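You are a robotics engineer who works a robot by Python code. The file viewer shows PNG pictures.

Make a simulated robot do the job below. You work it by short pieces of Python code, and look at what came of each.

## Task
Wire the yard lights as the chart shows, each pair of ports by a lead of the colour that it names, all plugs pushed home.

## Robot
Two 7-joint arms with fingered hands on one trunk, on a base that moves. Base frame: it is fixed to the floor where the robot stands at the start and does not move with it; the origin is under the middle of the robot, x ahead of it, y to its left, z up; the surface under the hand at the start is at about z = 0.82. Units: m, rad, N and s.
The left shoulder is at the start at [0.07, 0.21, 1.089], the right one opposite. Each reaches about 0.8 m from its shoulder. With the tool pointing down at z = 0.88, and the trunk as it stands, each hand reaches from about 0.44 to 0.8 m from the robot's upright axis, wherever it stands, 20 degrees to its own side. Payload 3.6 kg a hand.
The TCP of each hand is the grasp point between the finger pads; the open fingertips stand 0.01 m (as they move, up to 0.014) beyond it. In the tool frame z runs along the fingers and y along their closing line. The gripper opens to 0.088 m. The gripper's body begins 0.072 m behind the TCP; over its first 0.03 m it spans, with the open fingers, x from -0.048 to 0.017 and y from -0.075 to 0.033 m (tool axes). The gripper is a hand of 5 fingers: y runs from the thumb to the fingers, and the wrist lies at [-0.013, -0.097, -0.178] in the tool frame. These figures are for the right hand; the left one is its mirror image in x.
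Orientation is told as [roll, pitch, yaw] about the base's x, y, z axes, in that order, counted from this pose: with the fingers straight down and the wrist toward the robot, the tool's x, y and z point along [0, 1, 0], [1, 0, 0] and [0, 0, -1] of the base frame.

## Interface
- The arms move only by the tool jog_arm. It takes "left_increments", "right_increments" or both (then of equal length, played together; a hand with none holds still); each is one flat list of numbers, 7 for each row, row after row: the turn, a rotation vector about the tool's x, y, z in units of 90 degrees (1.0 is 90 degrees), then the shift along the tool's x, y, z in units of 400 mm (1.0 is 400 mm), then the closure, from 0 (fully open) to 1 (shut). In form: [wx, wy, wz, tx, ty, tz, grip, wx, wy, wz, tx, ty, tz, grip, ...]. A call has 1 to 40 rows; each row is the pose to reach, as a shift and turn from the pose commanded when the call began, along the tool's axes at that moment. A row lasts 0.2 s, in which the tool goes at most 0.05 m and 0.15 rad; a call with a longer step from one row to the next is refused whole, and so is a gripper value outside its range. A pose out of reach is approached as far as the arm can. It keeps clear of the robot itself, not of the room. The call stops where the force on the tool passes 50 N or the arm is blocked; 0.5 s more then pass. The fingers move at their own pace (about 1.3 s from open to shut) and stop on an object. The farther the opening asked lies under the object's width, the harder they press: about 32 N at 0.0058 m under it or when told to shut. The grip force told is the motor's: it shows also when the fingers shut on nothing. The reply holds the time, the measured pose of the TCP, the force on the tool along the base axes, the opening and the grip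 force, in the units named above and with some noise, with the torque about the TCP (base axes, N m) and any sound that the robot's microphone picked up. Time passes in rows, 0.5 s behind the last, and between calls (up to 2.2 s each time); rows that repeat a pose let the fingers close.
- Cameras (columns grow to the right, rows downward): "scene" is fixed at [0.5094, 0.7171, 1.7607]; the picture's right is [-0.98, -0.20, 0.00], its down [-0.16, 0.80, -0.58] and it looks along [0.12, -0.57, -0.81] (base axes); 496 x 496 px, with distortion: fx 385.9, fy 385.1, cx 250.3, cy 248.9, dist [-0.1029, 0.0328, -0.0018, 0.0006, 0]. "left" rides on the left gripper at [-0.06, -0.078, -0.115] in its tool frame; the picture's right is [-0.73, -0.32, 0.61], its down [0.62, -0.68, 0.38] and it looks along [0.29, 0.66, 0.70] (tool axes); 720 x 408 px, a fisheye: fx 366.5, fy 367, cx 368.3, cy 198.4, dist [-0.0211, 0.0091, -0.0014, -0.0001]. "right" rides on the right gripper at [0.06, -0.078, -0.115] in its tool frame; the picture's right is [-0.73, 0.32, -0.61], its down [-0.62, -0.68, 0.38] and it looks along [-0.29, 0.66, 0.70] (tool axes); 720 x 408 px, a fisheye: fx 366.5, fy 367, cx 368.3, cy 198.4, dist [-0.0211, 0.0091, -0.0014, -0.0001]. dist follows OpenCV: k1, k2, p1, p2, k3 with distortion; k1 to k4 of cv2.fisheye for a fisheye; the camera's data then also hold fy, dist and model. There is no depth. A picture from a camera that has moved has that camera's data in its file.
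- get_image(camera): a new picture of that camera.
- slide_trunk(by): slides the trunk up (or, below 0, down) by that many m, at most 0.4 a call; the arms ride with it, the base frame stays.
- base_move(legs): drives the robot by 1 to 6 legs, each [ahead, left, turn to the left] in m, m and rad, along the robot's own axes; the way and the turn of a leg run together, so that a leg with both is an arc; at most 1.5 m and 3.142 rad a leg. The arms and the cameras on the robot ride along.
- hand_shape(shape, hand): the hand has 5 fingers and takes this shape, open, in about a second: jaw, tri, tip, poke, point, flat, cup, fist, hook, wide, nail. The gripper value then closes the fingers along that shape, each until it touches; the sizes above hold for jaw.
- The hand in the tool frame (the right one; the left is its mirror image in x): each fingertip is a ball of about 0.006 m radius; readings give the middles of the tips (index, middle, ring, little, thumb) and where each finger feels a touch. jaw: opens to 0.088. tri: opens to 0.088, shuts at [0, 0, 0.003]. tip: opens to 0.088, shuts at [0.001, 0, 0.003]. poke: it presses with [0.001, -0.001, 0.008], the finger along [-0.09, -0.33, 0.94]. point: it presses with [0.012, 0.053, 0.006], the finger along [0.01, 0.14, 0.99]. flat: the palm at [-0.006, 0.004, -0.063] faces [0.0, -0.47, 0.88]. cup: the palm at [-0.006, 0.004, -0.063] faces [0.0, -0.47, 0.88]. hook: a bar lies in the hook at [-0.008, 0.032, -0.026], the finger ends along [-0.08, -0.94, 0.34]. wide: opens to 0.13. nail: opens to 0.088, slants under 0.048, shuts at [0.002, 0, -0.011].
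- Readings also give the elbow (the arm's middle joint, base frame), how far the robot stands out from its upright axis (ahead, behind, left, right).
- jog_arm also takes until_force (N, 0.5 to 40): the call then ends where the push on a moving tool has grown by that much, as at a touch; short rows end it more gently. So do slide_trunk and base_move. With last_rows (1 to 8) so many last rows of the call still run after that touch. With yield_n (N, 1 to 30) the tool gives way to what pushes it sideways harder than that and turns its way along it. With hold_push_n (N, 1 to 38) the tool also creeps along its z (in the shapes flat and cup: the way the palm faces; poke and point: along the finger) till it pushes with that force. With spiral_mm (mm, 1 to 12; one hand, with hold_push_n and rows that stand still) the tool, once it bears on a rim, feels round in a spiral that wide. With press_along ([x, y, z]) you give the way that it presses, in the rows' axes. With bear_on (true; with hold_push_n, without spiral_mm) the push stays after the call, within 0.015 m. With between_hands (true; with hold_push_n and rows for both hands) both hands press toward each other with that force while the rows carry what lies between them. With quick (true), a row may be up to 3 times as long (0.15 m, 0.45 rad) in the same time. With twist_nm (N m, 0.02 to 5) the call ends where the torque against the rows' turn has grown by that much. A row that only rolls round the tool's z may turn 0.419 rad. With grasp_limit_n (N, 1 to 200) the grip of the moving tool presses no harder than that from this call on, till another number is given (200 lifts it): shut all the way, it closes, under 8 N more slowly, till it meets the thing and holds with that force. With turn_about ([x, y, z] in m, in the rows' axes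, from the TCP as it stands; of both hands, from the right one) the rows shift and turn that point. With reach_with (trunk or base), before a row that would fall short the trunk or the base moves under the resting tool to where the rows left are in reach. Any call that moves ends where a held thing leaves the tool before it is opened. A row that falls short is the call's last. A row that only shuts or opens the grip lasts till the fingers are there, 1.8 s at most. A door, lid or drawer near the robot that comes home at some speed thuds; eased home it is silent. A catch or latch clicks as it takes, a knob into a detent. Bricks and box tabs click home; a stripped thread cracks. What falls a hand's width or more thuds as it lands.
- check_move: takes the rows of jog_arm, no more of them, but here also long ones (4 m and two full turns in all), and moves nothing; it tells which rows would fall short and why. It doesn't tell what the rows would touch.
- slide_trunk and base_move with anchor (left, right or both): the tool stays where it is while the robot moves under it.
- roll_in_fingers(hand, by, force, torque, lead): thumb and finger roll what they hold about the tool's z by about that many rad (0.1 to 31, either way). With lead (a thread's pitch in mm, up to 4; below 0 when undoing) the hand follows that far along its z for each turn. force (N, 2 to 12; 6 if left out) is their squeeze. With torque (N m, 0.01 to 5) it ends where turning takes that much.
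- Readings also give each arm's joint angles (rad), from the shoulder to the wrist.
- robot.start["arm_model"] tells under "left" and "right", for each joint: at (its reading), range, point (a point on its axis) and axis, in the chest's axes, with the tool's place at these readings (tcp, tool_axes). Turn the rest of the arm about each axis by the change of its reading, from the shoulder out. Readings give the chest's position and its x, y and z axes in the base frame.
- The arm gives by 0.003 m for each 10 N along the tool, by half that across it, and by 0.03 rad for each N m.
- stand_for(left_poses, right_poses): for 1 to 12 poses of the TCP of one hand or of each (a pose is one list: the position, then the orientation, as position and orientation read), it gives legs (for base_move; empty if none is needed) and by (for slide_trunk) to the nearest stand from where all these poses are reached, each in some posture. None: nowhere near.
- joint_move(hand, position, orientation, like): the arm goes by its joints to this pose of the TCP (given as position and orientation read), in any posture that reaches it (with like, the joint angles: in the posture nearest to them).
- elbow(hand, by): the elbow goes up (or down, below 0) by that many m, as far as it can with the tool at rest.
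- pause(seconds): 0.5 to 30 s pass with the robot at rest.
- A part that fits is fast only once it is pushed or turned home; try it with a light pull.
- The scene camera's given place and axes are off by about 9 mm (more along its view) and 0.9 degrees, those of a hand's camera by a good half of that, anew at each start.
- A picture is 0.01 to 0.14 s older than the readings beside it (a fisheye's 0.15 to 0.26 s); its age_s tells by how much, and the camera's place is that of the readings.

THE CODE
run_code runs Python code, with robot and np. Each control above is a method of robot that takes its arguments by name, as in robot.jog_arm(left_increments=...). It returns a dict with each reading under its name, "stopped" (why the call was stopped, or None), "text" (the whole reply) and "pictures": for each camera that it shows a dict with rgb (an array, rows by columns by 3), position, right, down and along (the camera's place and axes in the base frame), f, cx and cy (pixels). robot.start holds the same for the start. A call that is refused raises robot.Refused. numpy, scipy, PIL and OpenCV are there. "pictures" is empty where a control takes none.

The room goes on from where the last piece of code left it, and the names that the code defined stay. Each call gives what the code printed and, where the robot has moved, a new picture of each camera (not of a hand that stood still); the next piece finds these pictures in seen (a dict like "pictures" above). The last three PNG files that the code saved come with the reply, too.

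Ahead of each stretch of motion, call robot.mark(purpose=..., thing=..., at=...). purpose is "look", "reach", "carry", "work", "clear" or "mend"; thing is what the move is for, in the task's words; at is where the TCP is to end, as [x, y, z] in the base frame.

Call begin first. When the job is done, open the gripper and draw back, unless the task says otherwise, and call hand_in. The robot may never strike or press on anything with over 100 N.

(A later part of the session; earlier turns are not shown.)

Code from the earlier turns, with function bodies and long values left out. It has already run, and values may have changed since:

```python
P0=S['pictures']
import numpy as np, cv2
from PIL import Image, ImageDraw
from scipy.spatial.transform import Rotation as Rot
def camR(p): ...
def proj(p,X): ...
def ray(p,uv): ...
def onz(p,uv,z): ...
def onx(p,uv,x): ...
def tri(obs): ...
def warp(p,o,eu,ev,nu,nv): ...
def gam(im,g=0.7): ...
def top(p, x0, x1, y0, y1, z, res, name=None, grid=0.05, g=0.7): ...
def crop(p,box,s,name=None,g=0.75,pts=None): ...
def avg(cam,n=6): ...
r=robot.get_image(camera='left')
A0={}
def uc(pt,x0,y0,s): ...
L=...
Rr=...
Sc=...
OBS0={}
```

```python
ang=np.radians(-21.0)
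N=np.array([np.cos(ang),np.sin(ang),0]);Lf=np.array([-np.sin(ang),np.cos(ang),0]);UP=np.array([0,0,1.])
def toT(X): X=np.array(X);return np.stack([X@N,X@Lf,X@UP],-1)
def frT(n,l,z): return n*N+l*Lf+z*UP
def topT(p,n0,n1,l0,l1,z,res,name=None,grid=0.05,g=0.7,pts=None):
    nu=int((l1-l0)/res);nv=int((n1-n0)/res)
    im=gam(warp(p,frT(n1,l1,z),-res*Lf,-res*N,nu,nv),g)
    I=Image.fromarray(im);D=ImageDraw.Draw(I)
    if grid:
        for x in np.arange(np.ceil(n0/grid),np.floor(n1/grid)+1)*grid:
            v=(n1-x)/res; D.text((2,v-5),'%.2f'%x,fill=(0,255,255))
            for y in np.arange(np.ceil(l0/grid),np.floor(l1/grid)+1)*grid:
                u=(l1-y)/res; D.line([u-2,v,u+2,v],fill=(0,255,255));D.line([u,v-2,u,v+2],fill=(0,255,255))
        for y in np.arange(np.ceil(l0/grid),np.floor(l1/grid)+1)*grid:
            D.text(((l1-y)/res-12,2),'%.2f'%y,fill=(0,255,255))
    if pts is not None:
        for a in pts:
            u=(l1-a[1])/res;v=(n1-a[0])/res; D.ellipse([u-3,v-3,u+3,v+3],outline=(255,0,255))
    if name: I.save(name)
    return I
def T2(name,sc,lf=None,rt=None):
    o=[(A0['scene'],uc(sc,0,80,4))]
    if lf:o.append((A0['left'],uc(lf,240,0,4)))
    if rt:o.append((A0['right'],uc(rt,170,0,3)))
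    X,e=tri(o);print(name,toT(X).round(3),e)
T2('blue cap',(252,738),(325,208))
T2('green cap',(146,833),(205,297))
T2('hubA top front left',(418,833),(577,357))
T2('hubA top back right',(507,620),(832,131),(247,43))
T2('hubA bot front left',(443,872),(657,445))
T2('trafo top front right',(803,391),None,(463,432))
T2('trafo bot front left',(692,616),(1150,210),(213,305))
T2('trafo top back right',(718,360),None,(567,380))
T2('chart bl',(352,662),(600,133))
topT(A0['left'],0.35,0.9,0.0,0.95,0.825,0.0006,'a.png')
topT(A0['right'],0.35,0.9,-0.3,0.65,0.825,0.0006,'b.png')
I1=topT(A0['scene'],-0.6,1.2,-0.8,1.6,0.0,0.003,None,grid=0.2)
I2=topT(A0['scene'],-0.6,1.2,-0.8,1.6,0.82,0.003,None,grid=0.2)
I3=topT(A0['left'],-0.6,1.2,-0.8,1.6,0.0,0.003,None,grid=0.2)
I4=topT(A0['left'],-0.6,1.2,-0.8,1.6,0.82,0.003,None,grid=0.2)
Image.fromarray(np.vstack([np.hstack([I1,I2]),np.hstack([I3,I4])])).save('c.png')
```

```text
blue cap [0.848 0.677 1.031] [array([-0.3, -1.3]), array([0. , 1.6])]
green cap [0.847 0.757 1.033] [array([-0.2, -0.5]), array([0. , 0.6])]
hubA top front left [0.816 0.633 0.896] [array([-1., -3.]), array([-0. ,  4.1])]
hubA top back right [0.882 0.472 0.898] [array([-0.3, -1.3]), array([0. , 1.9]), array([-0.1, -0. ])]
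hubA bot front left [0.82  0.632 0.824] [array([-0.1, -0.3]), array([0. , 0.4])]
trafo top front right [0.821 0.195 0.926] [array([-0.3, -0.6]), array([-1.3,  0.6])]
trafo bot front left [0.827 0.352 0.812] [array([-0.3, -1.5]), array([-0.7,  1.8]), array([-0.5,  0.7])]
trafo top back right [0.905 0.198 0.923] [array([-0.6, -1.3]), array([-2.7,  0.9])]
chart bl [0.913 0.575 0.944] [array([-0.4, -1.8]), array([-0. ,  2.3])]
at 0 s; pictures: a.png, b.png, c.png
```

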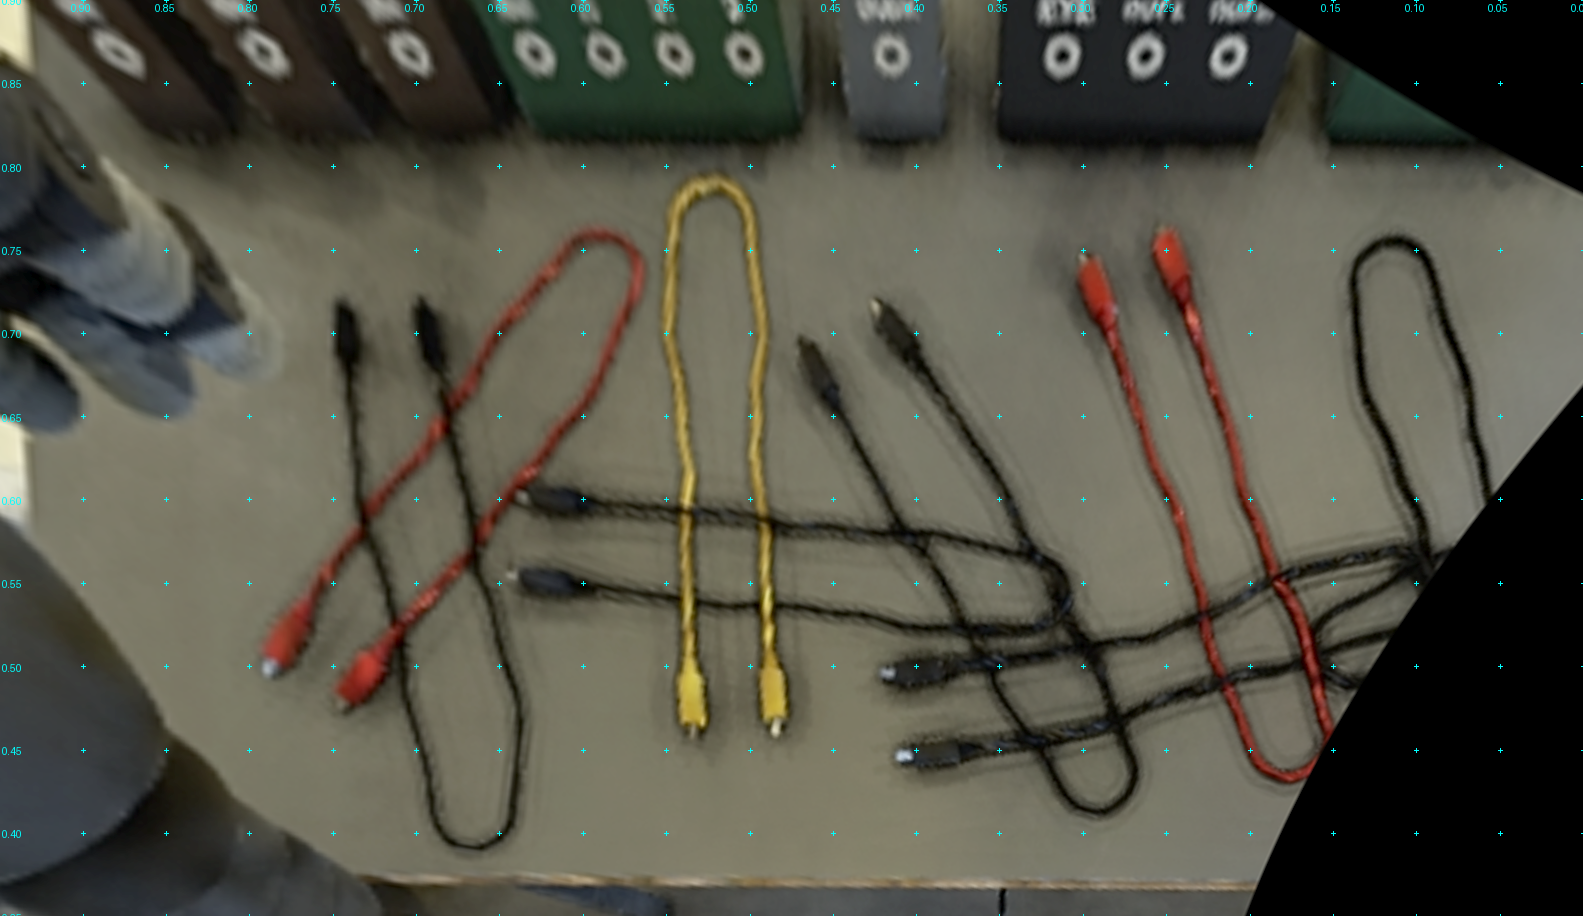

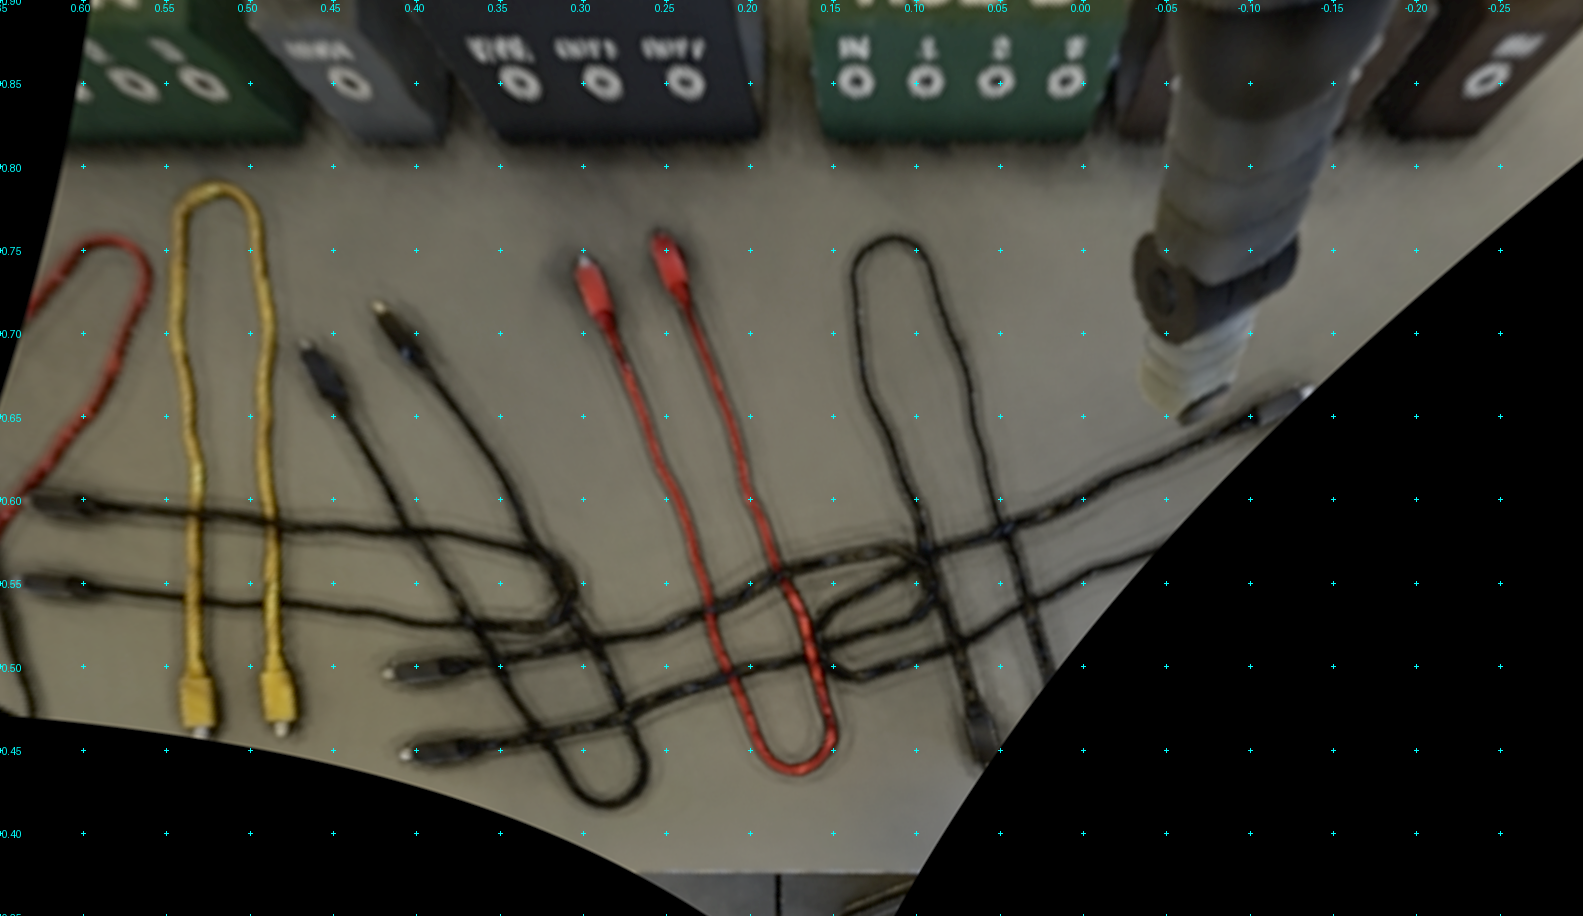

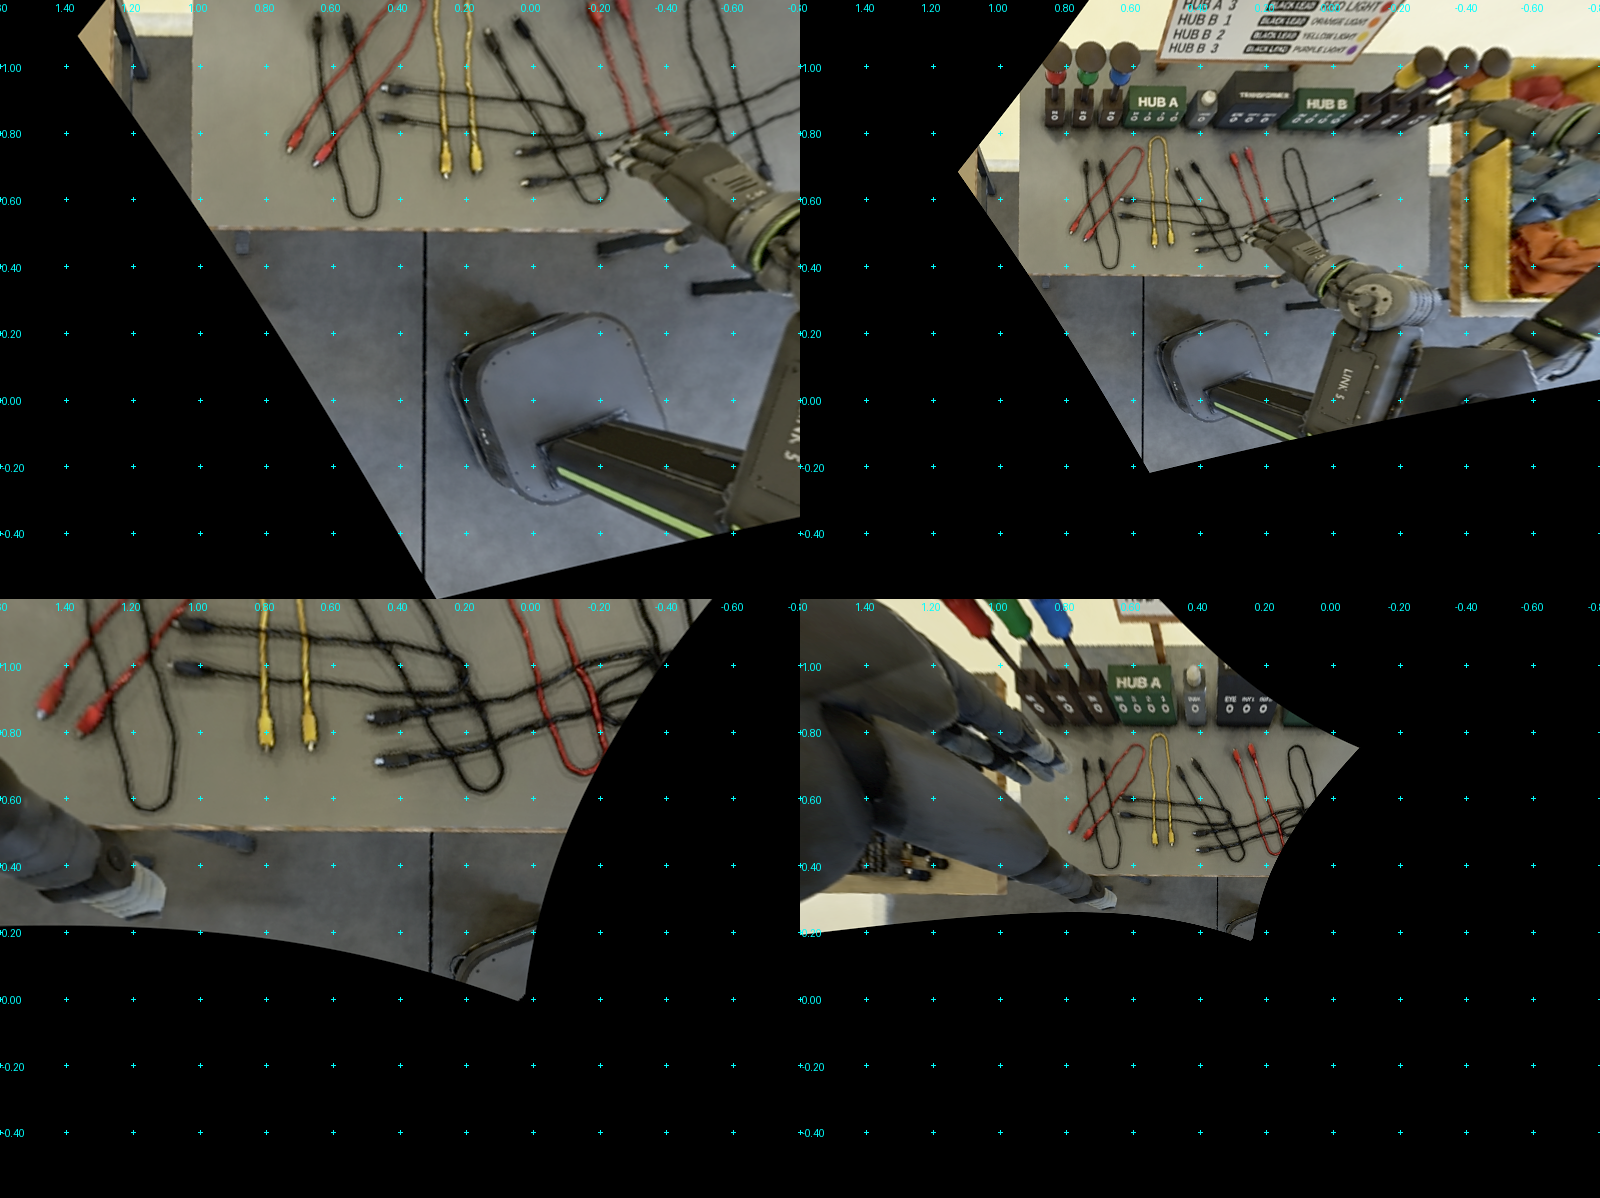

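```python
open('kin.py','w').write('''
R0=np.array([[0,1,0],[1,0,0],[0,0,-1.]]).T
def o2R(o): return Rot.from_euler('xyz',o).as_matrix()@R0
def R2o(R): return Rot.from_matrix(R@R0.T).as_euler('xyz')
AM=robot.start['arm_model']
def rotm(a,t):
    K=np.array([[0,-a[2],a[1]],[a[2],0,-a[0]],[-a[1],a[0],0]])
    return np.eye(3)+np.sin(t)*K+(1-np.cos(t))*K@K
_M={}
for h in AM:
    m=AM[h];ax=np.array(m['axis']);ax/=np.linalg.norm(ax,axis=1)[:,None]
    U,_,Vt=np.linalg.svd(np.array(m['tool_axes']).T)
    _M[h]=(np.array(m['at']),np.array(m['point']),ax,np.array(m['tcp']),U@Vt,np.array(m['range']))
def fk(h,q):
    at,pt,ax,tcp,TR,rg=_M[h]
    R=np.eye(3);t=np.zeros(3);P=[];A=[]
    for i in range(7):
        P.append(R@pt[i]+t);A.append(R@ax[i])
        Ri=rotm(ax[i],q[i]-at[i]);t=R@(pt[i]-Ri@pt[i])+t;R=R@Ri
    p=R@tcp+t;P=np.array(P);A=np.array(A)
    J=np.vstack([np.cross(A,p-P).T,A.T])
    return p,R@TR,J,P
def ik(h,p,R,q,it=60,center=0.15):
    rg=_M[h][5];mid=rg.mean(1);half=(rg[:,1]-rg[:,0])/2;q=np.array(q,float)
    for k in range(it):
        pp,RR,J,P=fk(h,q)
        e=np.r_[p-pp,0.3*Rot.from_matrix(R@RR.T).as_rotvec()]
        J=J.copy();J[3:]*=0.3
        Ji=J.T@np.linalg.inv(J@J.T+1e-4*np.eye(6))
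        s=(q-mid)/half
        g=-(s**5)*(center if k<it-8 else 0)
        dq=Ji@e+(np.eye(7)-Ji@J)@g*2
        dq*=min(1,0.3/(np.abs(dq).max()+1e-9))
        q=np.clip(q+dq,rg[:,0],rg[:,1])
    pp,RR,J,P=fk(h,q)
    err=np.linalg.norm(p-pp)+0.3*np.linalg.norm(Rot.from_matrix(R@RR.T).as_rotvec())
    mg=np.minimum(q-rg[:,0],rg[:,1]-q)
    return q,err,mg,P
def graspR(h,psiT,tilt,roll=0):
    psi=np.radians(psiT);th=np.radians(tilt)
    a=np.cos(psi)*N+np.sin(psi)*Lf
    z=np.sin(th)*a-np.cos(th)*UP;x=np.cos(th)*a+np.sin(th)*UP
    if h=='left':x=-x
    R=np.array([x,np.cross(z,x),z]).T
    return rotm(a,np.radians(roll))@R
def chest(stand):
    n,l,hd,z=stand;a=ang+np.radians(hd)
    return frT(n,l,z),rotm(UP,a)
def ikS(h,stand,p,R,q,**k):
    c,C=chest(stand);return ik(h,C.T@(p-c),C.T@R,q,**k)
''')
exec(open('kin.py').read())
import time
# right hand: for a robot facing the table, which (ahead,left) offsets, plug directions and trunk heights work
rng=np.random.default_rng(0)
def best(h,stand,p,R,tries=5):
    rg=_M[h][5];b=None
    for i in range(tries):
        q0=_M[h][0] if i==0 else rg[:,0]+(rg[:,1]-rg[:,0])*(0.15+0.7*rng.random(7))
        q,err,mg,P=ikS(h,stand,p,R,q0,it=50)
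        sc=mg.min() if err<0.002 else -err
        if b is None or sc>b[0]: b=(sc,q,P)
    return b
t=time.time()
for zc in [1.09,1.2,1.3]:
  print('chest z',zc)
  for psi,d in [(0,0.62),(0,0.55),(30,0.5),(90,0.35),(146,0.3),(190,0.28),(-67,0.42)]:
    print(psi,d,[round(best('right',(0,0,0,zc),frT(d,l,0.86 if psi==0 else 0.83),graspR('right',psi,25),3)[0],2) for l in [-0.5,-0.4,-0.3,-0.2,-0.1,0,0.1,0.2]])
print(time.time()-t)
```

```text
chest z 1.09
0 0.62 [np.float64(0.25), np.float64(0.09), np.float64(-0.01), np.float64(0.05), np.float64(-0.0), np.float64(-0.03), np.float64(-0.24), np.float64(-0.28)]
0 0.55 [np.float64(0.15), np.float64(0.04), np.float64(-0.01), np.float64(-0.04), np.float64(-0.06), np.float64(-0.0), np.float64(-0.12), np.float64(-0.37)]
30 0.5 [np.float64(0.55), np.float64(0.27), np.float64(0.22), np.float64(-0.04), np.float64(0.12), np.float64(-0.04), np.float64(-0.01), np.float64(-0.12)]
90 0.35 [np.float64(0.64), np.float64(0.41), np.float64(0.13), np.float64(-0.04), np.float64(-0.07), np.float64(0.02), np.float64(0.0), np.float64(0.04)]
146 0.3 [np.float64(-0.01), np.float64(0.23), np.float64(0.41), np.float64(0.2), np.float64(0.11), np.float64(0.16), np.float64(0.33), np.float64(0.52)]
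190 0.28 [np.float64(-0.04), np.float64(0.06), np.float64(0.35), np.float64(0.16), np.float64(0.35), np.float64(0.38), np.float64(0.41), np.float64(0.37)]
-67 0.42 [np.float64(0.01), np.float64(-0.01), np.float64(-0.07), np.float64(-0.45), np.float64(-0.37), np.float64(-0.11), np.float64(-0.36), np.float64(-0.55)]
chest z 1.2
0 0.62 [np.float64(0.33), np.float64(0.22), np.float64(0.12), np.float64(0.01), np.float64(-0.01), np.float64(-0.06), np.float64(-0.22), np.float64(-0.29)]
0 0.55 [np.float64(0.28), np.float64(0.1), np.float64(0.05), np.float64(0.05), np.float64(-0.1), np.float64(-0.07), np.float64(-0.12), np.float64(-0.23)]
30 0.5 [np.float64(0.71), np.float64(0.4), np.float64(0.13), np.float64(0.1), np.float64(0.08), np.float64(0.0), np.float64(0.01), np.float64(-0.09)]
90 0.35 [np.float64(0.84), np.float64(0.44), np.float64(0.35), np.float64(0.2), np.float64(0.16), np.float64(0.17), np.float64(0.18), np.float64(0.01)]
146 0.3 [np.float64(0.11), np.float64(0.42), np.float64(0.61), np.float64(0.42), np.float64(0.34), np.float64(0.38), np.float64(0.53), np.float64(0.53)]
190 0.28 [np.float64(-0.07), np.float64(0.0), np.float64(0.15), np.float64(0.3), np.float64(0.36), np.float64(0.41), np.float64(0.43), np.float64(0.34)]
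-67 0.42 [np.float64(0.07), np.float64(-0.11), np.float64(-0.11), np.float64(-0.0), np.float64(-0.46), np.float64(-0.37), np.float64(-0.39), np.float64(-0.46)]
chest z 1.3
0 0.62 [np.float64(0.51), np.float64(0.26), np.float64(0.03), np.float64(0.15), np.float64(0.09), np.float64(-0.04), np.float64(-0.18), np.float64(-0.36)]
0 0.55 [np.float64(0.31), np.float64(0.31), np.float64(0.17), np.float64(0.09), np.float64(0.03), np.float64(-0.01), np.float64(-0.09), np.float64(-0.28)]
30 0.5 [np.float64(0.83), np.float64(0.54), np.float64(0.42), np.float64(0.34), np.float64(0.24), np.float64(0.15), np.float64(0.0), np.float64(-0.31)]
90 0.35 [np.float64(0.01), np.float64(0.91), np.float64(0.66), np.float64(0.52), np.float64(0.49), np.float64(0.54), np.float64(0.46), np.float64(0.34)]
146 0.3 [np.float64(0.0), np.float64(0.36), np.float64(0.63), np.float64(0.72), np.float64(0.54), np.float64(0.68), np.float64(0.79), np.float64(0.48)]
190 0.28 [np.float64(-0.05), np.float64(0.13), np.float64(0.28), np.float64(0.4), np.float64(0.41), np.float64(0.44), np.float64(0.44), np.float64(0.24)]
-67 0.42 [np.float64(0.21), np.float64(-0.01), np.float64(0.0), np.float64(-0.01), np.float64(-0.45), np.float64(-0.18), np.float64(-0.27), np.float64(-0.44)]
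7.131208419799805
at 0 s; pictures: none, as the robot has not moved
```

```python
open('kin2.py','w').write('''
def _isect(P,A):
    M=sum(np.eye(3)-np.outer(a,a) for a in A);b=sum((np.eye(3)-np.outer(a,a))@p for p,a in zip(P,A))
    X=np.linalg.solve(M,b);return X,[np.linalg.norm(np.cross(X-p,a)) for p,a in zip(P,A)]
_Z={}
for h in AM:
    p,R,J,P=fk(h,np.zeros(7));A=J[3:].T
    S_,e1=_isect(P[:3],A[:3]);W_,e2=_isect(P[4:],A[4:])
    q4=np.linspace(0.035,2.513,400)
    Wq=np.array([rotm(A[3],t)@(W_-P[3])+P[3] for t in q4])
    _Z[h]=dict(p=p,R=R,A=A,P=P,S=S_,W=W_,q4=q4,d=np.linalg.norm(Wq-S_,axis=1),wt=R.T@(W_-p))
def _three(Rm,A):
    # Rm (n,3,3) = rot(A0,a) rot(A1,b) rot(A2,c), with A0 ~ +-A2 perpendicular to A1
    e3=A[0];e2=A[1]-e3*(A[1]@e3);e2/=np.linalg.norm(e2);e1=np.cross(e2,e3);B=np.array([e1,e2,e3]).T
    a2=B.T@A[2];off=np.arctan2(a2[0],a2[2])
    Ry=rotm(np.array([0,1.,0]),off)
    M=B.T@Rm@B@Ry
    b=np.arctan2(np.hypot(M[:,0,2],M[:,1,2]),M[:,2,2]);a=np.arctan2(M[:,1,2],M[:,0,2]);c=np.arctan2(M[:,2,1],-M[:,2,0])
    w=lambda x:(x+np.pi)%(2*np.pi)-np.pi
    return np.stack([np.stack([a,w(b-off),c],1),np.stack([w(a+np.pi),w(-b-off),w(c+np.pi)],1)])
SW=np.radians(np.arange(-180,180,4))
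def ikall(h,p,R):
    Z=_Z[h];rg=_M[h][5];W=p+R@Z['wt'];v=W-Z['S'];d=np.linalg.norm(v)
    i0=np.argmax(Z['d'])
    if d>Z['d'].max() or d<Z['d'].min(): return None
    q4=np.interp(-d,-Z['d'][i0:],Z['q4'][i0:]);R4=rotm(Z['A'][3],q4)
    v0=R4@(Z['W']-Z['P'][3])+Z['P'][3]-Z['S'];u=v/d;u0=v0/np.linalg.norm(v0)
    ax=np.cross(u0,u);Ra=rotm(ax/np.linalg.norm(ax),np.arctan2(np.linalg.norm(ax),u0@u))
    R3=Rot.from_rotvec(SW[:,None]*u).as_matrix()@Ra
    E=R3@(Z['P'][3]-Z['S'])+Z['S']
    qs=_three(R3,Z['A'][:3]);Rw=np.transpose(R3@R4,(0,2,1))@R@Z['R'].T;qw=_three(Rw,Z['A'][4:])
    Q=np.array([np.c_[qs[i],np.full(len(SW),q4),qw[j]] for i in (0,1) for j in (0,1)])
    mg=np.minimum(Q-rg[:,0],rg[:,1]-Q)
    return Q,mg,E
def marg(h,stand,p,R,full=False):
    c,C=chest(stand);r=ikall(h,C.T@(p-c),C.T@R)
    if r is None: return (-1,None,None) if full else -1
    Q,mg,E=r;m=mg.min(2)
    sg=1 if h=='left' else -1
    ok=(sg*E[:,1]>0.2)|((E[:,0]>0.25)&(sg*E[:,1]>0.1))
    ok&=(E[:,2]+c[2]>0.97)
    m=np.where(ok[None],m,-1)
    i=np.unravel_index(np.argmax(m),m.shape)
    return (m[i],Q[i],C@E[i[1]]+c) if full else m[i]
''')
exec(open('kin2.py').read())
for h in _Z: print(_Z[h]['S'],_Z[h]['wt'],_Z[h]['d'].max(),_Z[h]['d'].min(),_Z[h]['A'].round(2).tolist())
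m,q,E=marg('right',(0,0,0,1.2),frT(0.6,-0.4,0.86),graspR('right',0,25),True)
c,C=chest((0,0,0,1.2));p,R,_,_=fk('right',q);print(m,q,toT(C@p+c),np.abs(C@R-graspR('right',0,25)).max())
np.set_printoptions(precision=3,suppress=True,linewidth=200)
ls=[-0.6,-0.5,-0.4,-0.3,-0.2,-0.1,0,0.1,0.2]
print(ls)
for zc in [1.2,1.3,1.39]:
  print('chest z',zc)
  for psi,d,roll in [(0,0.62,0),(0,0.55,0),(0,0.62,30),(30,0.5,0),(90,0.35,0),(146,0.3,0),(190,0.28,0),(-67,0.42,0),(-86,0.38,0),(-146,0.3,0)]:
    print(psi,d,roll,np.array([marg('right',(0,0,0,zc),frT(d,l,0.86 if psi==0 else 0.83),graspR('right',psi,25,roll)) for l in ls]).round(2))
```

```text
[0.06740587 0.20972977 0.00042061] [ 0.01261568 -0.09693257 -0.17776914] 0.600816591682068 0.2406514871295908 [[0.0, -1.0, -0.0], [1.0, 0.0, 0.0], [-0.0, -0.0, 1.0], [-0.0, -1.0, -0.0], [-0.0, -0.0, 1.0], [-0.0, -1.0, -0.0], [-0.0, -0.0, 1.0]]
[ 6.74319705e-02 -2.10935315e-01  1.45678766e-04] [-0.01265    -0.09685708 -0.17784508] 0.6007681790984213 0.2408583673533641 [[0.0, -1.0, -0.0], [-1.0, -0.0, -0.0], [0.0, 0.0, -1.0], [0.0, -1.0, -0.0], [0.0, 0.0, -1.0], [0.0, -1.0, -0.0], [0.0, 0.0, -1.0]]
0.2601396691307776 [ 1.61507397  0.76656747 -2.28443419  1.42210048 -2.26186855  1.15358033
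 -0.37233939] [ 0.59996767 -0.40006778  0.86019101] 8.559328487667273e-05
[-0.6, -0.5, -0.4, -0.3, -0.2, -0.1, 0, 0.1, 0.2]
chest z 1.2
0 0.62 0 [ 0.63  0.44  0.29  0.19  0.14  0.1  -0.15 -1.   -1.  ]
0 0.55 0 [ 0.56  0.33  0.2   0.1   0.09  0.09  0.01 -1.   -1.  ]
0 0.62 30 [-1.    0.61  0.55  0.48  0.45  0.39  0.37  0.14 -1.  ]
30 0.5 0 [ 1.01  0.74  0.46  0.22  0.11  0.09  0.12 -0.05 -1.  ]
90 0.35 0 [0.54 0.89 0.61 0.35 0.2  0.16 0.2  0.19 0.18]
146 0.3 0 [-1.    0.16  0.43  0.61  0.42  0.34  0.38  0.53  0.53]
190 0.28 0 [-1.   -0.    0.13  0.28  0.47  0.55  0.64  0.63  0.34]
-67 0.42 0 [ 0.45  0.25  0.06  0.    0.01 -0.01 -0.37 -1.   -1.  ]
-86 0.38 0 [ 0.4   0.28  0.1   0.02  0.04  0.04 -0.12 -1.   -1.  ]
-146 0.3 0 [-0.24  0.06  0.13  0.17  0.3   0.4   0.44  0.4  -1.  ]
chest z 1.3
0 0.62 0 [-1.    0.58  0.41  0.28  0.21  0.18 -1.   -1.   -1.  ]
0 0.55 0 [ 0.69  0.46  0.31  0.19  0.14  0.1  -0.02 -1.   -1.  ]
0 0.62 30 [-1.   -1.    0.72  0.63  0.55  0.48  0.37 -1.   -1.  ]
30 0.5 0 [ 0.88  0.84  0.56  0.44  0.32  0.14  0.13 -0.02 -1.  ]
90 0.35 0 [0.28 0.89 0.91 0.66 0.51 0.49 0.55 0.47 0.27]
146 0.3 0 [-1.    0.14  0.52  0.76  0.72  0.64  0.68  0.79  0.48]
190 0.28 0 [-1.    0.02  0.26  0.4   0.53  0.6   0.66  0.57  0.24]
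-67 0.42 0 [ 0.49  0.3   0.11  0.06  0.03 -0.04 -1.   -1.   -1.  ]
-86 0.38 0 [ 0.28  0.36  0.15  0.08  0.08  0.03 -1.   -1.   -1.  ]
-146 0.3 0 [-1.    0.01  0.17  0.28  0.35  0.42  0.44  0.32 -1.  ]
chest z 1.39
0 0.62 0 [-1.   -1.   -1.    0.36 -1.   -1.   -1.   -1.   -1.  ]
0 0.55 0 [-1.    0.67  0.5   0.34  0.23  0.19 -1.   -1.   -1.  ]
0 0.62 30 [-1.   -1.   -1.    0.59  0.67  0.46 -1.   -1.   -1.  ]
30 0.5 0 [-1.    0.84  0.81  0.65  0.52  0.36  0.25 -1.   -1.  ]
90 0.35 0 [-1.    0.66  1.11  1.02  0.88  0.85  0.78  0.6   0.2 ]
146 0.3 0 [-1.   -1.    0.42  0.75  0.96  1.    0.94  0.67  0.33]
190 0.28 0 [-1.   -1.    0.22  0.43  0.56  0.63  0.65  0.43 -1.  ]
-67 0.42 0 [-1.    0.3   0.25  0.11  0.03 -1.   -1.   -1.   -1.  ]
-86 0.38 0 [-1.   -1.    0.29  0.12  0.05 -1.   -1.   -1.   -1.  ]
-146 0.3 0 [-1.   -1.    0.14  0.29  0.37  0.4   0.39 -1.   -1.  ]
at 0 s; pictures: none, as the robot has not moved
```

```python
PL={'K1a':(0.70,0.742,4),'K1b':(0.70,0.693,12),'R1a':(0.517,0.777,148),'R1b':(0.493,0.735,140),'Ya':(0.48,0.535,180),'Yb':(0.483,0.486,182),
'K2a':(0.60,0.613,85),'K2b':(0.551,0.62,85),'K3a':(0.675,0.458,28),'K3b':(0.70,0.412,36),'K4a':(0.497,0.395,95),'K4b':(0.447,0.385,95),
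'R2a':(0.728,0.294,20),'R2b':(0.742,0.248,20),'K5a':(0.655,-0.115,-65),'K5b':(0.607,-0.135,-65),'K6a':(0.457,0.06,198),'K6b':(0.475,0.013,198)}
PORT={'red':0.837,'green':0.758,'blue':0.678,'Ain':0.609,'A1':0.571,'A2':0.533,'A3':0.495,'dusk':0.414,'eye':0.318,'o1':0.272,'o2':0.226,'Bin':0.135,'B1':0.096,'B2':0.058,'B3':0.019,'yellow':-0.052,'purple':-0.131,'orange':-0.211}
def clear(st):
    n,l,hd,z=st;a=np.radians(hd);o=[]
    for ln,ll in [(0.46,0.87),(0.46,-0.21)]:
        dx=(ln-n)*np.cos(a)+(ll-l)*np.sin(a);dy=-(ln-n)*np.sin(a)+(ll-l)*np.cos(a)
        o.append(np.hypot(max(abs(dx)-0.19,0),max(abs(dy)-0.15,0))-0.08-0.03)
    return min(o)
def rep(st,plugs,ports,roll=20,tilt=25):
    print(st,'clear %.3f'%clear(st))
    print('  ',{k:round(float(min(marg('right',st,frT(PL[k][0],PL[k][1],z),graspR('right',PL[k][2],tilt)) for z in (0.83,0.9))),2) for k in plugs})
    print('  ',{k:round(float(min(marg('right',st,frT(n,PORT[k],0.86),graspR('right',0,tilt,roll)) for n in (0.75,0.80))),2) for k in ports})
LP=['K1a','K1b','R1a','R1b','Ya','Yb','K2a','K2b','K3a','K3b','R2a','R2b'];LO=['red','green','blue','Ain','A1','A2','A3','dusk','eye','o1','o2']
for st in [(0.1,0.85,21,1.25),(0.1,0.8,21,1.25),(0.13,0.85,0,1.22),(0.1,0.75,21,1.25),(0.1,0.9,21,1.25),(0.15,0.6,21,1.28),(0.2,0.5,21,1.3)]: rep(st,LP,LO)
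RP=['R2a','R2b','K4a','K4b','K5a','K5b','K6a','K6b'];RO=['eye','o1','o2','Bin','B1','B2','B3','yellow','purple','orange']
for st in [(0.2,0.4,21,1.3),(0.2,0.3,21,1.3),(0.2,0.35,21,1.25),(0.2,0.35,0,1.25)]: rep(st,RP,RO)
crop(A0['left'],(330,150,630,300),5,'a.png')
```

```text
(0.1, 0.85, 21, 1.25) clear 0.043
   {'K1a': 0.04, 'K1b': 0.06, 'R1a': 0.46, 'R1b': 0.34, 'Ya': 0.35, 'Yb': 0.24, 'K2a': 0.43, 'K2b': 0.28, 'K3a': 0.5, 'K3b': 0.67, 'R2a': 0.9, 'R2b': 0.38}
   {'red': 0.28, 'green': 0.3, 'blue': 0.34, 'Ain': 0.38, 'A1': 0.42, 'A2': 0.49, 'A3': 0.55, 'dusk': 0.66, 'eye': -1.0, 'o1': -1.0, 'o2': -1.0}
(0.1, 0.8, 21, 1.25) clear 0.061
   {'K1a': 0.06, 'K1b': 0.07, 'R1a': 0.46, 'R1b': 0.32, 'Ya': 0.44, 'Yb': 0.33, 'K2a': 0.36, 'K2b': 0.21, 'K3a': 0.37, 'K3b': 0.63, 'R2a': 0.75, 'R2b': 0.83}
   {'red': 0.28, 'green': 0.3, 'blue': 0.31, 'Ain': 0.37, 'A1': 0.4, 'A2': 0.44, 'A3': 0.48, 'dusk': 0.58, 'eye': 0.6, 'o1': -1.0, 'o2': -1.0}
(0.13, 0.85, 0, 1.22) clear 0.030
   {'K1a': 0.1, 'K1b': 0.13, 'R1a': 0.54, 'R1b': 0.39, 'Ya': 0.2, 'Yb': 0.12, 'K2a': 0.45, 'K2b': 0.28, 'K3a': 0.42, 'K3b': 0.67, 'R2a': 0.7, 'R2b': 0.53}
   {'red': 0.21, 'green': 0.32, 'blue': 0.33, 'Ain': 0.37, 'A1': 0.4, 'A2': 0.43, 'A3': 0.46, 'dusk': 0.55, 'eye': -1.0, 'o1': -1.0, 'o2': -1.0}
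(0.1, 0.75, 21, 1.25) clear 0.079
   {'K1a': 0.04, 'K1b': 0.06, 'R1a': 0.48, 'R1b': 0.32, 'Ya': 0.4, 'Yb': 0.44, 'K2a': 0.32, 'K2b': 0.17, 'K3a': 0.26, 'K3b': 0.53, 'R2a': 0.62, 'R2b': 0.75}
   {'red': 0.27, 'green': 0.29, 'blue': 0.31, 'Ain': 0.33, 'A1': 0.35, 'A2': 0.38, 'A3': 0.41, 'dusk': 0.51, 'eye': 0.65, 'o1': 0.63, 'o2': -1.0}
(0.1, 0.9, 21, 1.25) clear 0.026
   {'K1a': 0.05, 'K1b': 0.06, 'R1a': 0.49, 'R1b': 0.4, 'Ya': 0.24, 'Yb': 0.12, 'K2a': 0.53, 'K2b': 0.38, 'K3a': 0.54, 'K3b': 0.73, 'R2a': 0.53, 'R2b': -1.0}
   {'red': 0.3, 'green': 0.33, 'blue': 0.39, 'Ain': 0.45, 'A1': 0.49, 'A2': 0.55, 'A3': 0.63, 'dusk': 0.57, 'eye': -1.0, 'o1': -1.0, 'o2': -1.0}
(0.15, 0.6, 21, 1.28) clear 0.086
   {'K1a': -0.02, 'K1b': 0.07, 'R1a': 0.65, 'R1b': 0.44, 'Ya': 0.45, 'Yb': 0.48, 'K2a': 0.25, 'K2b': 0.21, 'K3a': 0.01, 'K3b': 0.15, 'R2a': 0.23, 'R2b': 0.32}
   {'red': -1.0, 'green': -1.0, 'blue': 0.27, 'Ain': 0.26, 'A1': 0.27, 'A2': 0.27, 'A3': 0.28, 'dusk': 0.33, 'eye': 0.44, 'o1': 0.51, 'o2': 0.57}
(0.2, 0.5, 21, 1.3) clear 0.102
   {'K1a': -1.0, 'K1b': -1.0, 'R1a': 0.61, 'R1b': 0.63, 'Ya': 0.43, 'Yb': 0.4, 'K2a': 0.22, 'K2b': 0.22, 'K3a': -0.02, 'K3b': 0.06, 'R2a': 0.06, 'R2b': 0.15}
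   {'red': -1.0, 'green': -1.0, 'blue': 0.16, 'Ain': 0.24, 'A1': 0.24, 'A2': 0.23, 'A3': 0.23, 'dusk': 0.24, 'eye': 0.28, 'o1': 0.33, 'o2': 0.38}
(0.2, 0.4, 21, 1.3) clear 0.185
   {'R2a': 0.01, 'R2b': 0.03, 'K4a': 0.09, 'K4b': 0.04, 'K5a': 0.56, 'K5b': 0.55, 'K6a': 0.52, 'K6b': 0.4}
   {'eye': 0.23, 'o1': 0.26, 'o2': 0.29, 'Bin': 0.38, 'B1': 0.38, 'B2': 0.38, 'B3': 0.42, 'yellow': 0.58, 'purple': 0.87, 'orange': -1.0}
(0.2, 0.3, 21, 1.3) clear 0.277
   {'R2a': 0.05, 'R2b': 0.04, 'K4a': 0.25, 'K4b': 0.2, 'K5a': 0.36, 'K5b': 0.36, 'K6a': 0.47, 'K6b': 0.55}
   {'eye': 0.25, 'o1': 0.24, 'o2': 0.23, 'Bin': 0.28, 'B1': 0.32, 'B2': 0.36, 'B3': 0.38, 'yellow': 0.39, 'purple': 0.53, 'orange': 0.74}
(0.2, 0.35, 21, 1.25) clear 0.230
   {'R2a': 0.02, 'R2b': 0.01, 'K4a': -1.0, 'K4b': -1.0, 'K5a': 0.46, 'K5b': 0.44, 'K6a': 0.43, 'K6b': 0.48}
   {'eye': 0.21, 'o1': 0.19, 'o2': 0.2, 'Bin': 0.24, 'B1': 0.29, 'B2': 0.35, 'B3': 0.41, 'yellow': 0.52, 'purple': 0.7, 'orange': 0.88}
(0.2, 0.35, 0, 1.25) clear 0.267
   {'R2a': 0.11, 'R2b': 0.13, 'K4a': 0.08, 'K4b': 0.08, 'K5a': 0.2, 'K5b': 0.19, 'K6a': 0.23, 'K6b': 0.14}
   {'eye': 0.25, 'o1': 0.26, 'o2': 0.28, 'Bin': 0.3, 'B1': 0.33, 'B2': 0.37, 'B3': 0.41, 'yellow': 0.49, 'purple': 0.6, 'orange': 0.64}
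at 0 s; pictures: a.png
```

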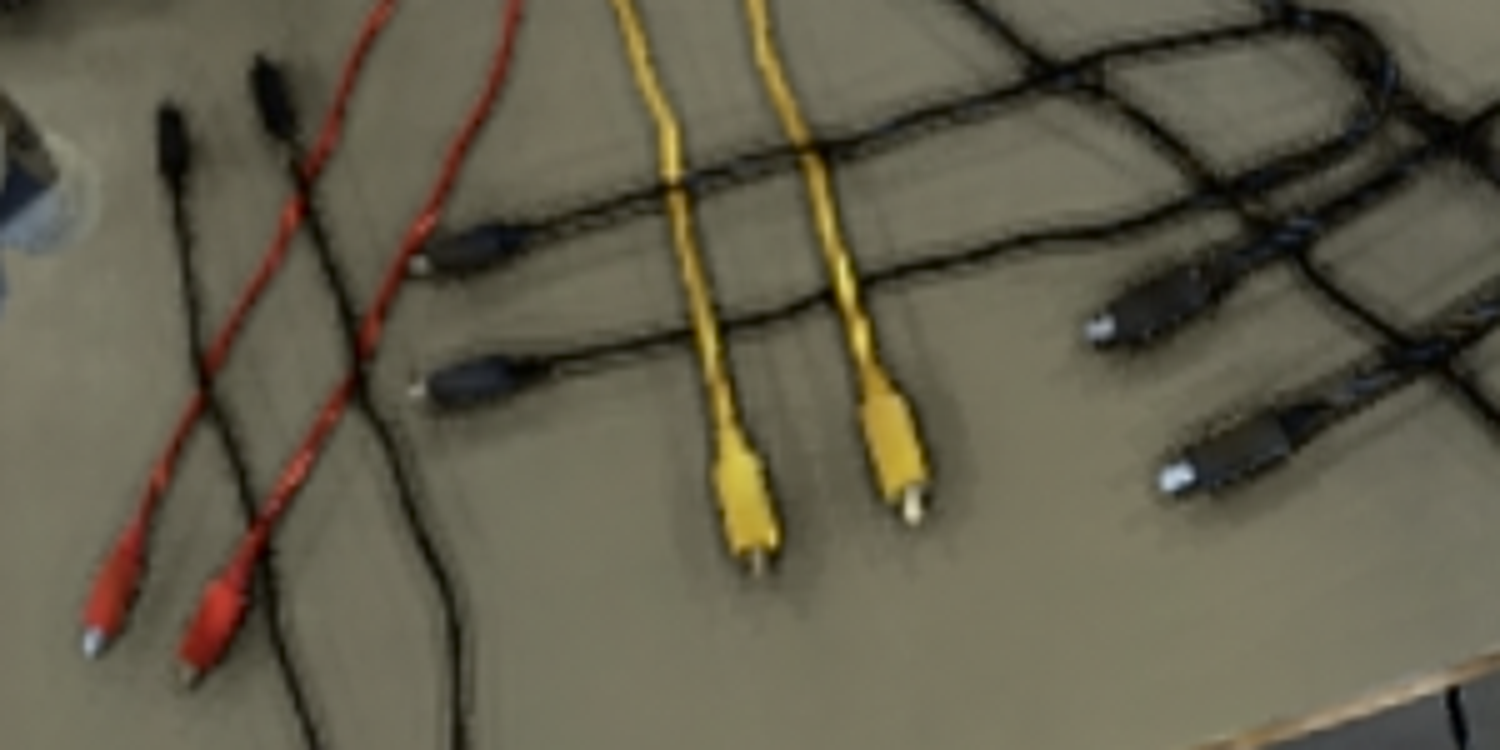

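```python
robot.mark(purpose='reach',thing='plug of a black lead',at=frT(0.70,0.72,0.83).tolist())
r=robot.hand_shape(shape='tip',hand='right')
print(r['text'])
pr=robot.get_image(camera='right')['pictures']['right'];ps=robot.get_image(camera='scene')['pictures']['scene']
crop(pr,(0,0,720,408),2,'a.png',g=0.6)
crop(ps,(250,30,400,160),7,'b.png',g=0.6)
```

```text
t: 0.9
left_position: [0.4797, 0.3049, 1.2042]
left_orientation: [-0.002, 0.003, 0.0]
left_wrist_force: [-0.2, 0.0, 0.0]
left_moment: [0.02, 0.03, 0.01]
left_opening: 0.0879
left_grip_force: 0.1
left_shape: jaw
left_fingertips: [[-0.0046, 0.0488, 0.002], [0.0086, 0.0497, 0.0037], [0.023, 0.0501, 0.0007], [0.0361, 0.0478, -0.0156], [-0.0004, -0.0506, -0.0001]]
left_joint angles: [-0.136, 2.29, 0.593, 1.693, 2.044, -1.222, 0.51]
left_elbow: [0.1259, 0.4292, 1.2983]
right_position: [0.5564, -0.1185, 1.1683]
right_orientation: [-0.002, 0.0, -0.001]
right_wrist_force: [0.6, 0.1, 0.3]
right_moment: [0.0, 0.02, -0.01]
right_opening: 0.0879
right_grip_force: 0.1
right_shape: tip
right_fingertips: [[0.0003, 0.0491, 0.0022], [-0.0084, -0.0037, -0.0353], [-0.0213, -0.0074, -0.0421], [-0.0304, -0.0066, -0.0463], [0.0007, -0.0504, 0.0008]]
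right_joint angles: [2.302, 0.565, -1.778, 1.536, 1.648, -1.412, 0.958]
right_elbow: [0.2794, -0.3503, 1.268]
trunk travel left (down, up): [-0.625, 0.315]
robot x, y, heading: [0.0008, -0.0032, -0.001]
stands out: [0.612, 0.267, 0.509, 0.421]
chest position: [0.0036, 0.0004, 1.0894]
chest axes: [[1.0, 0.0, -0.0023], [0.0, 1.0, -0.0005], [0.0023, 0.0005, 1.0]]
at 1 s; pictures: scene, a.png, b.png
```

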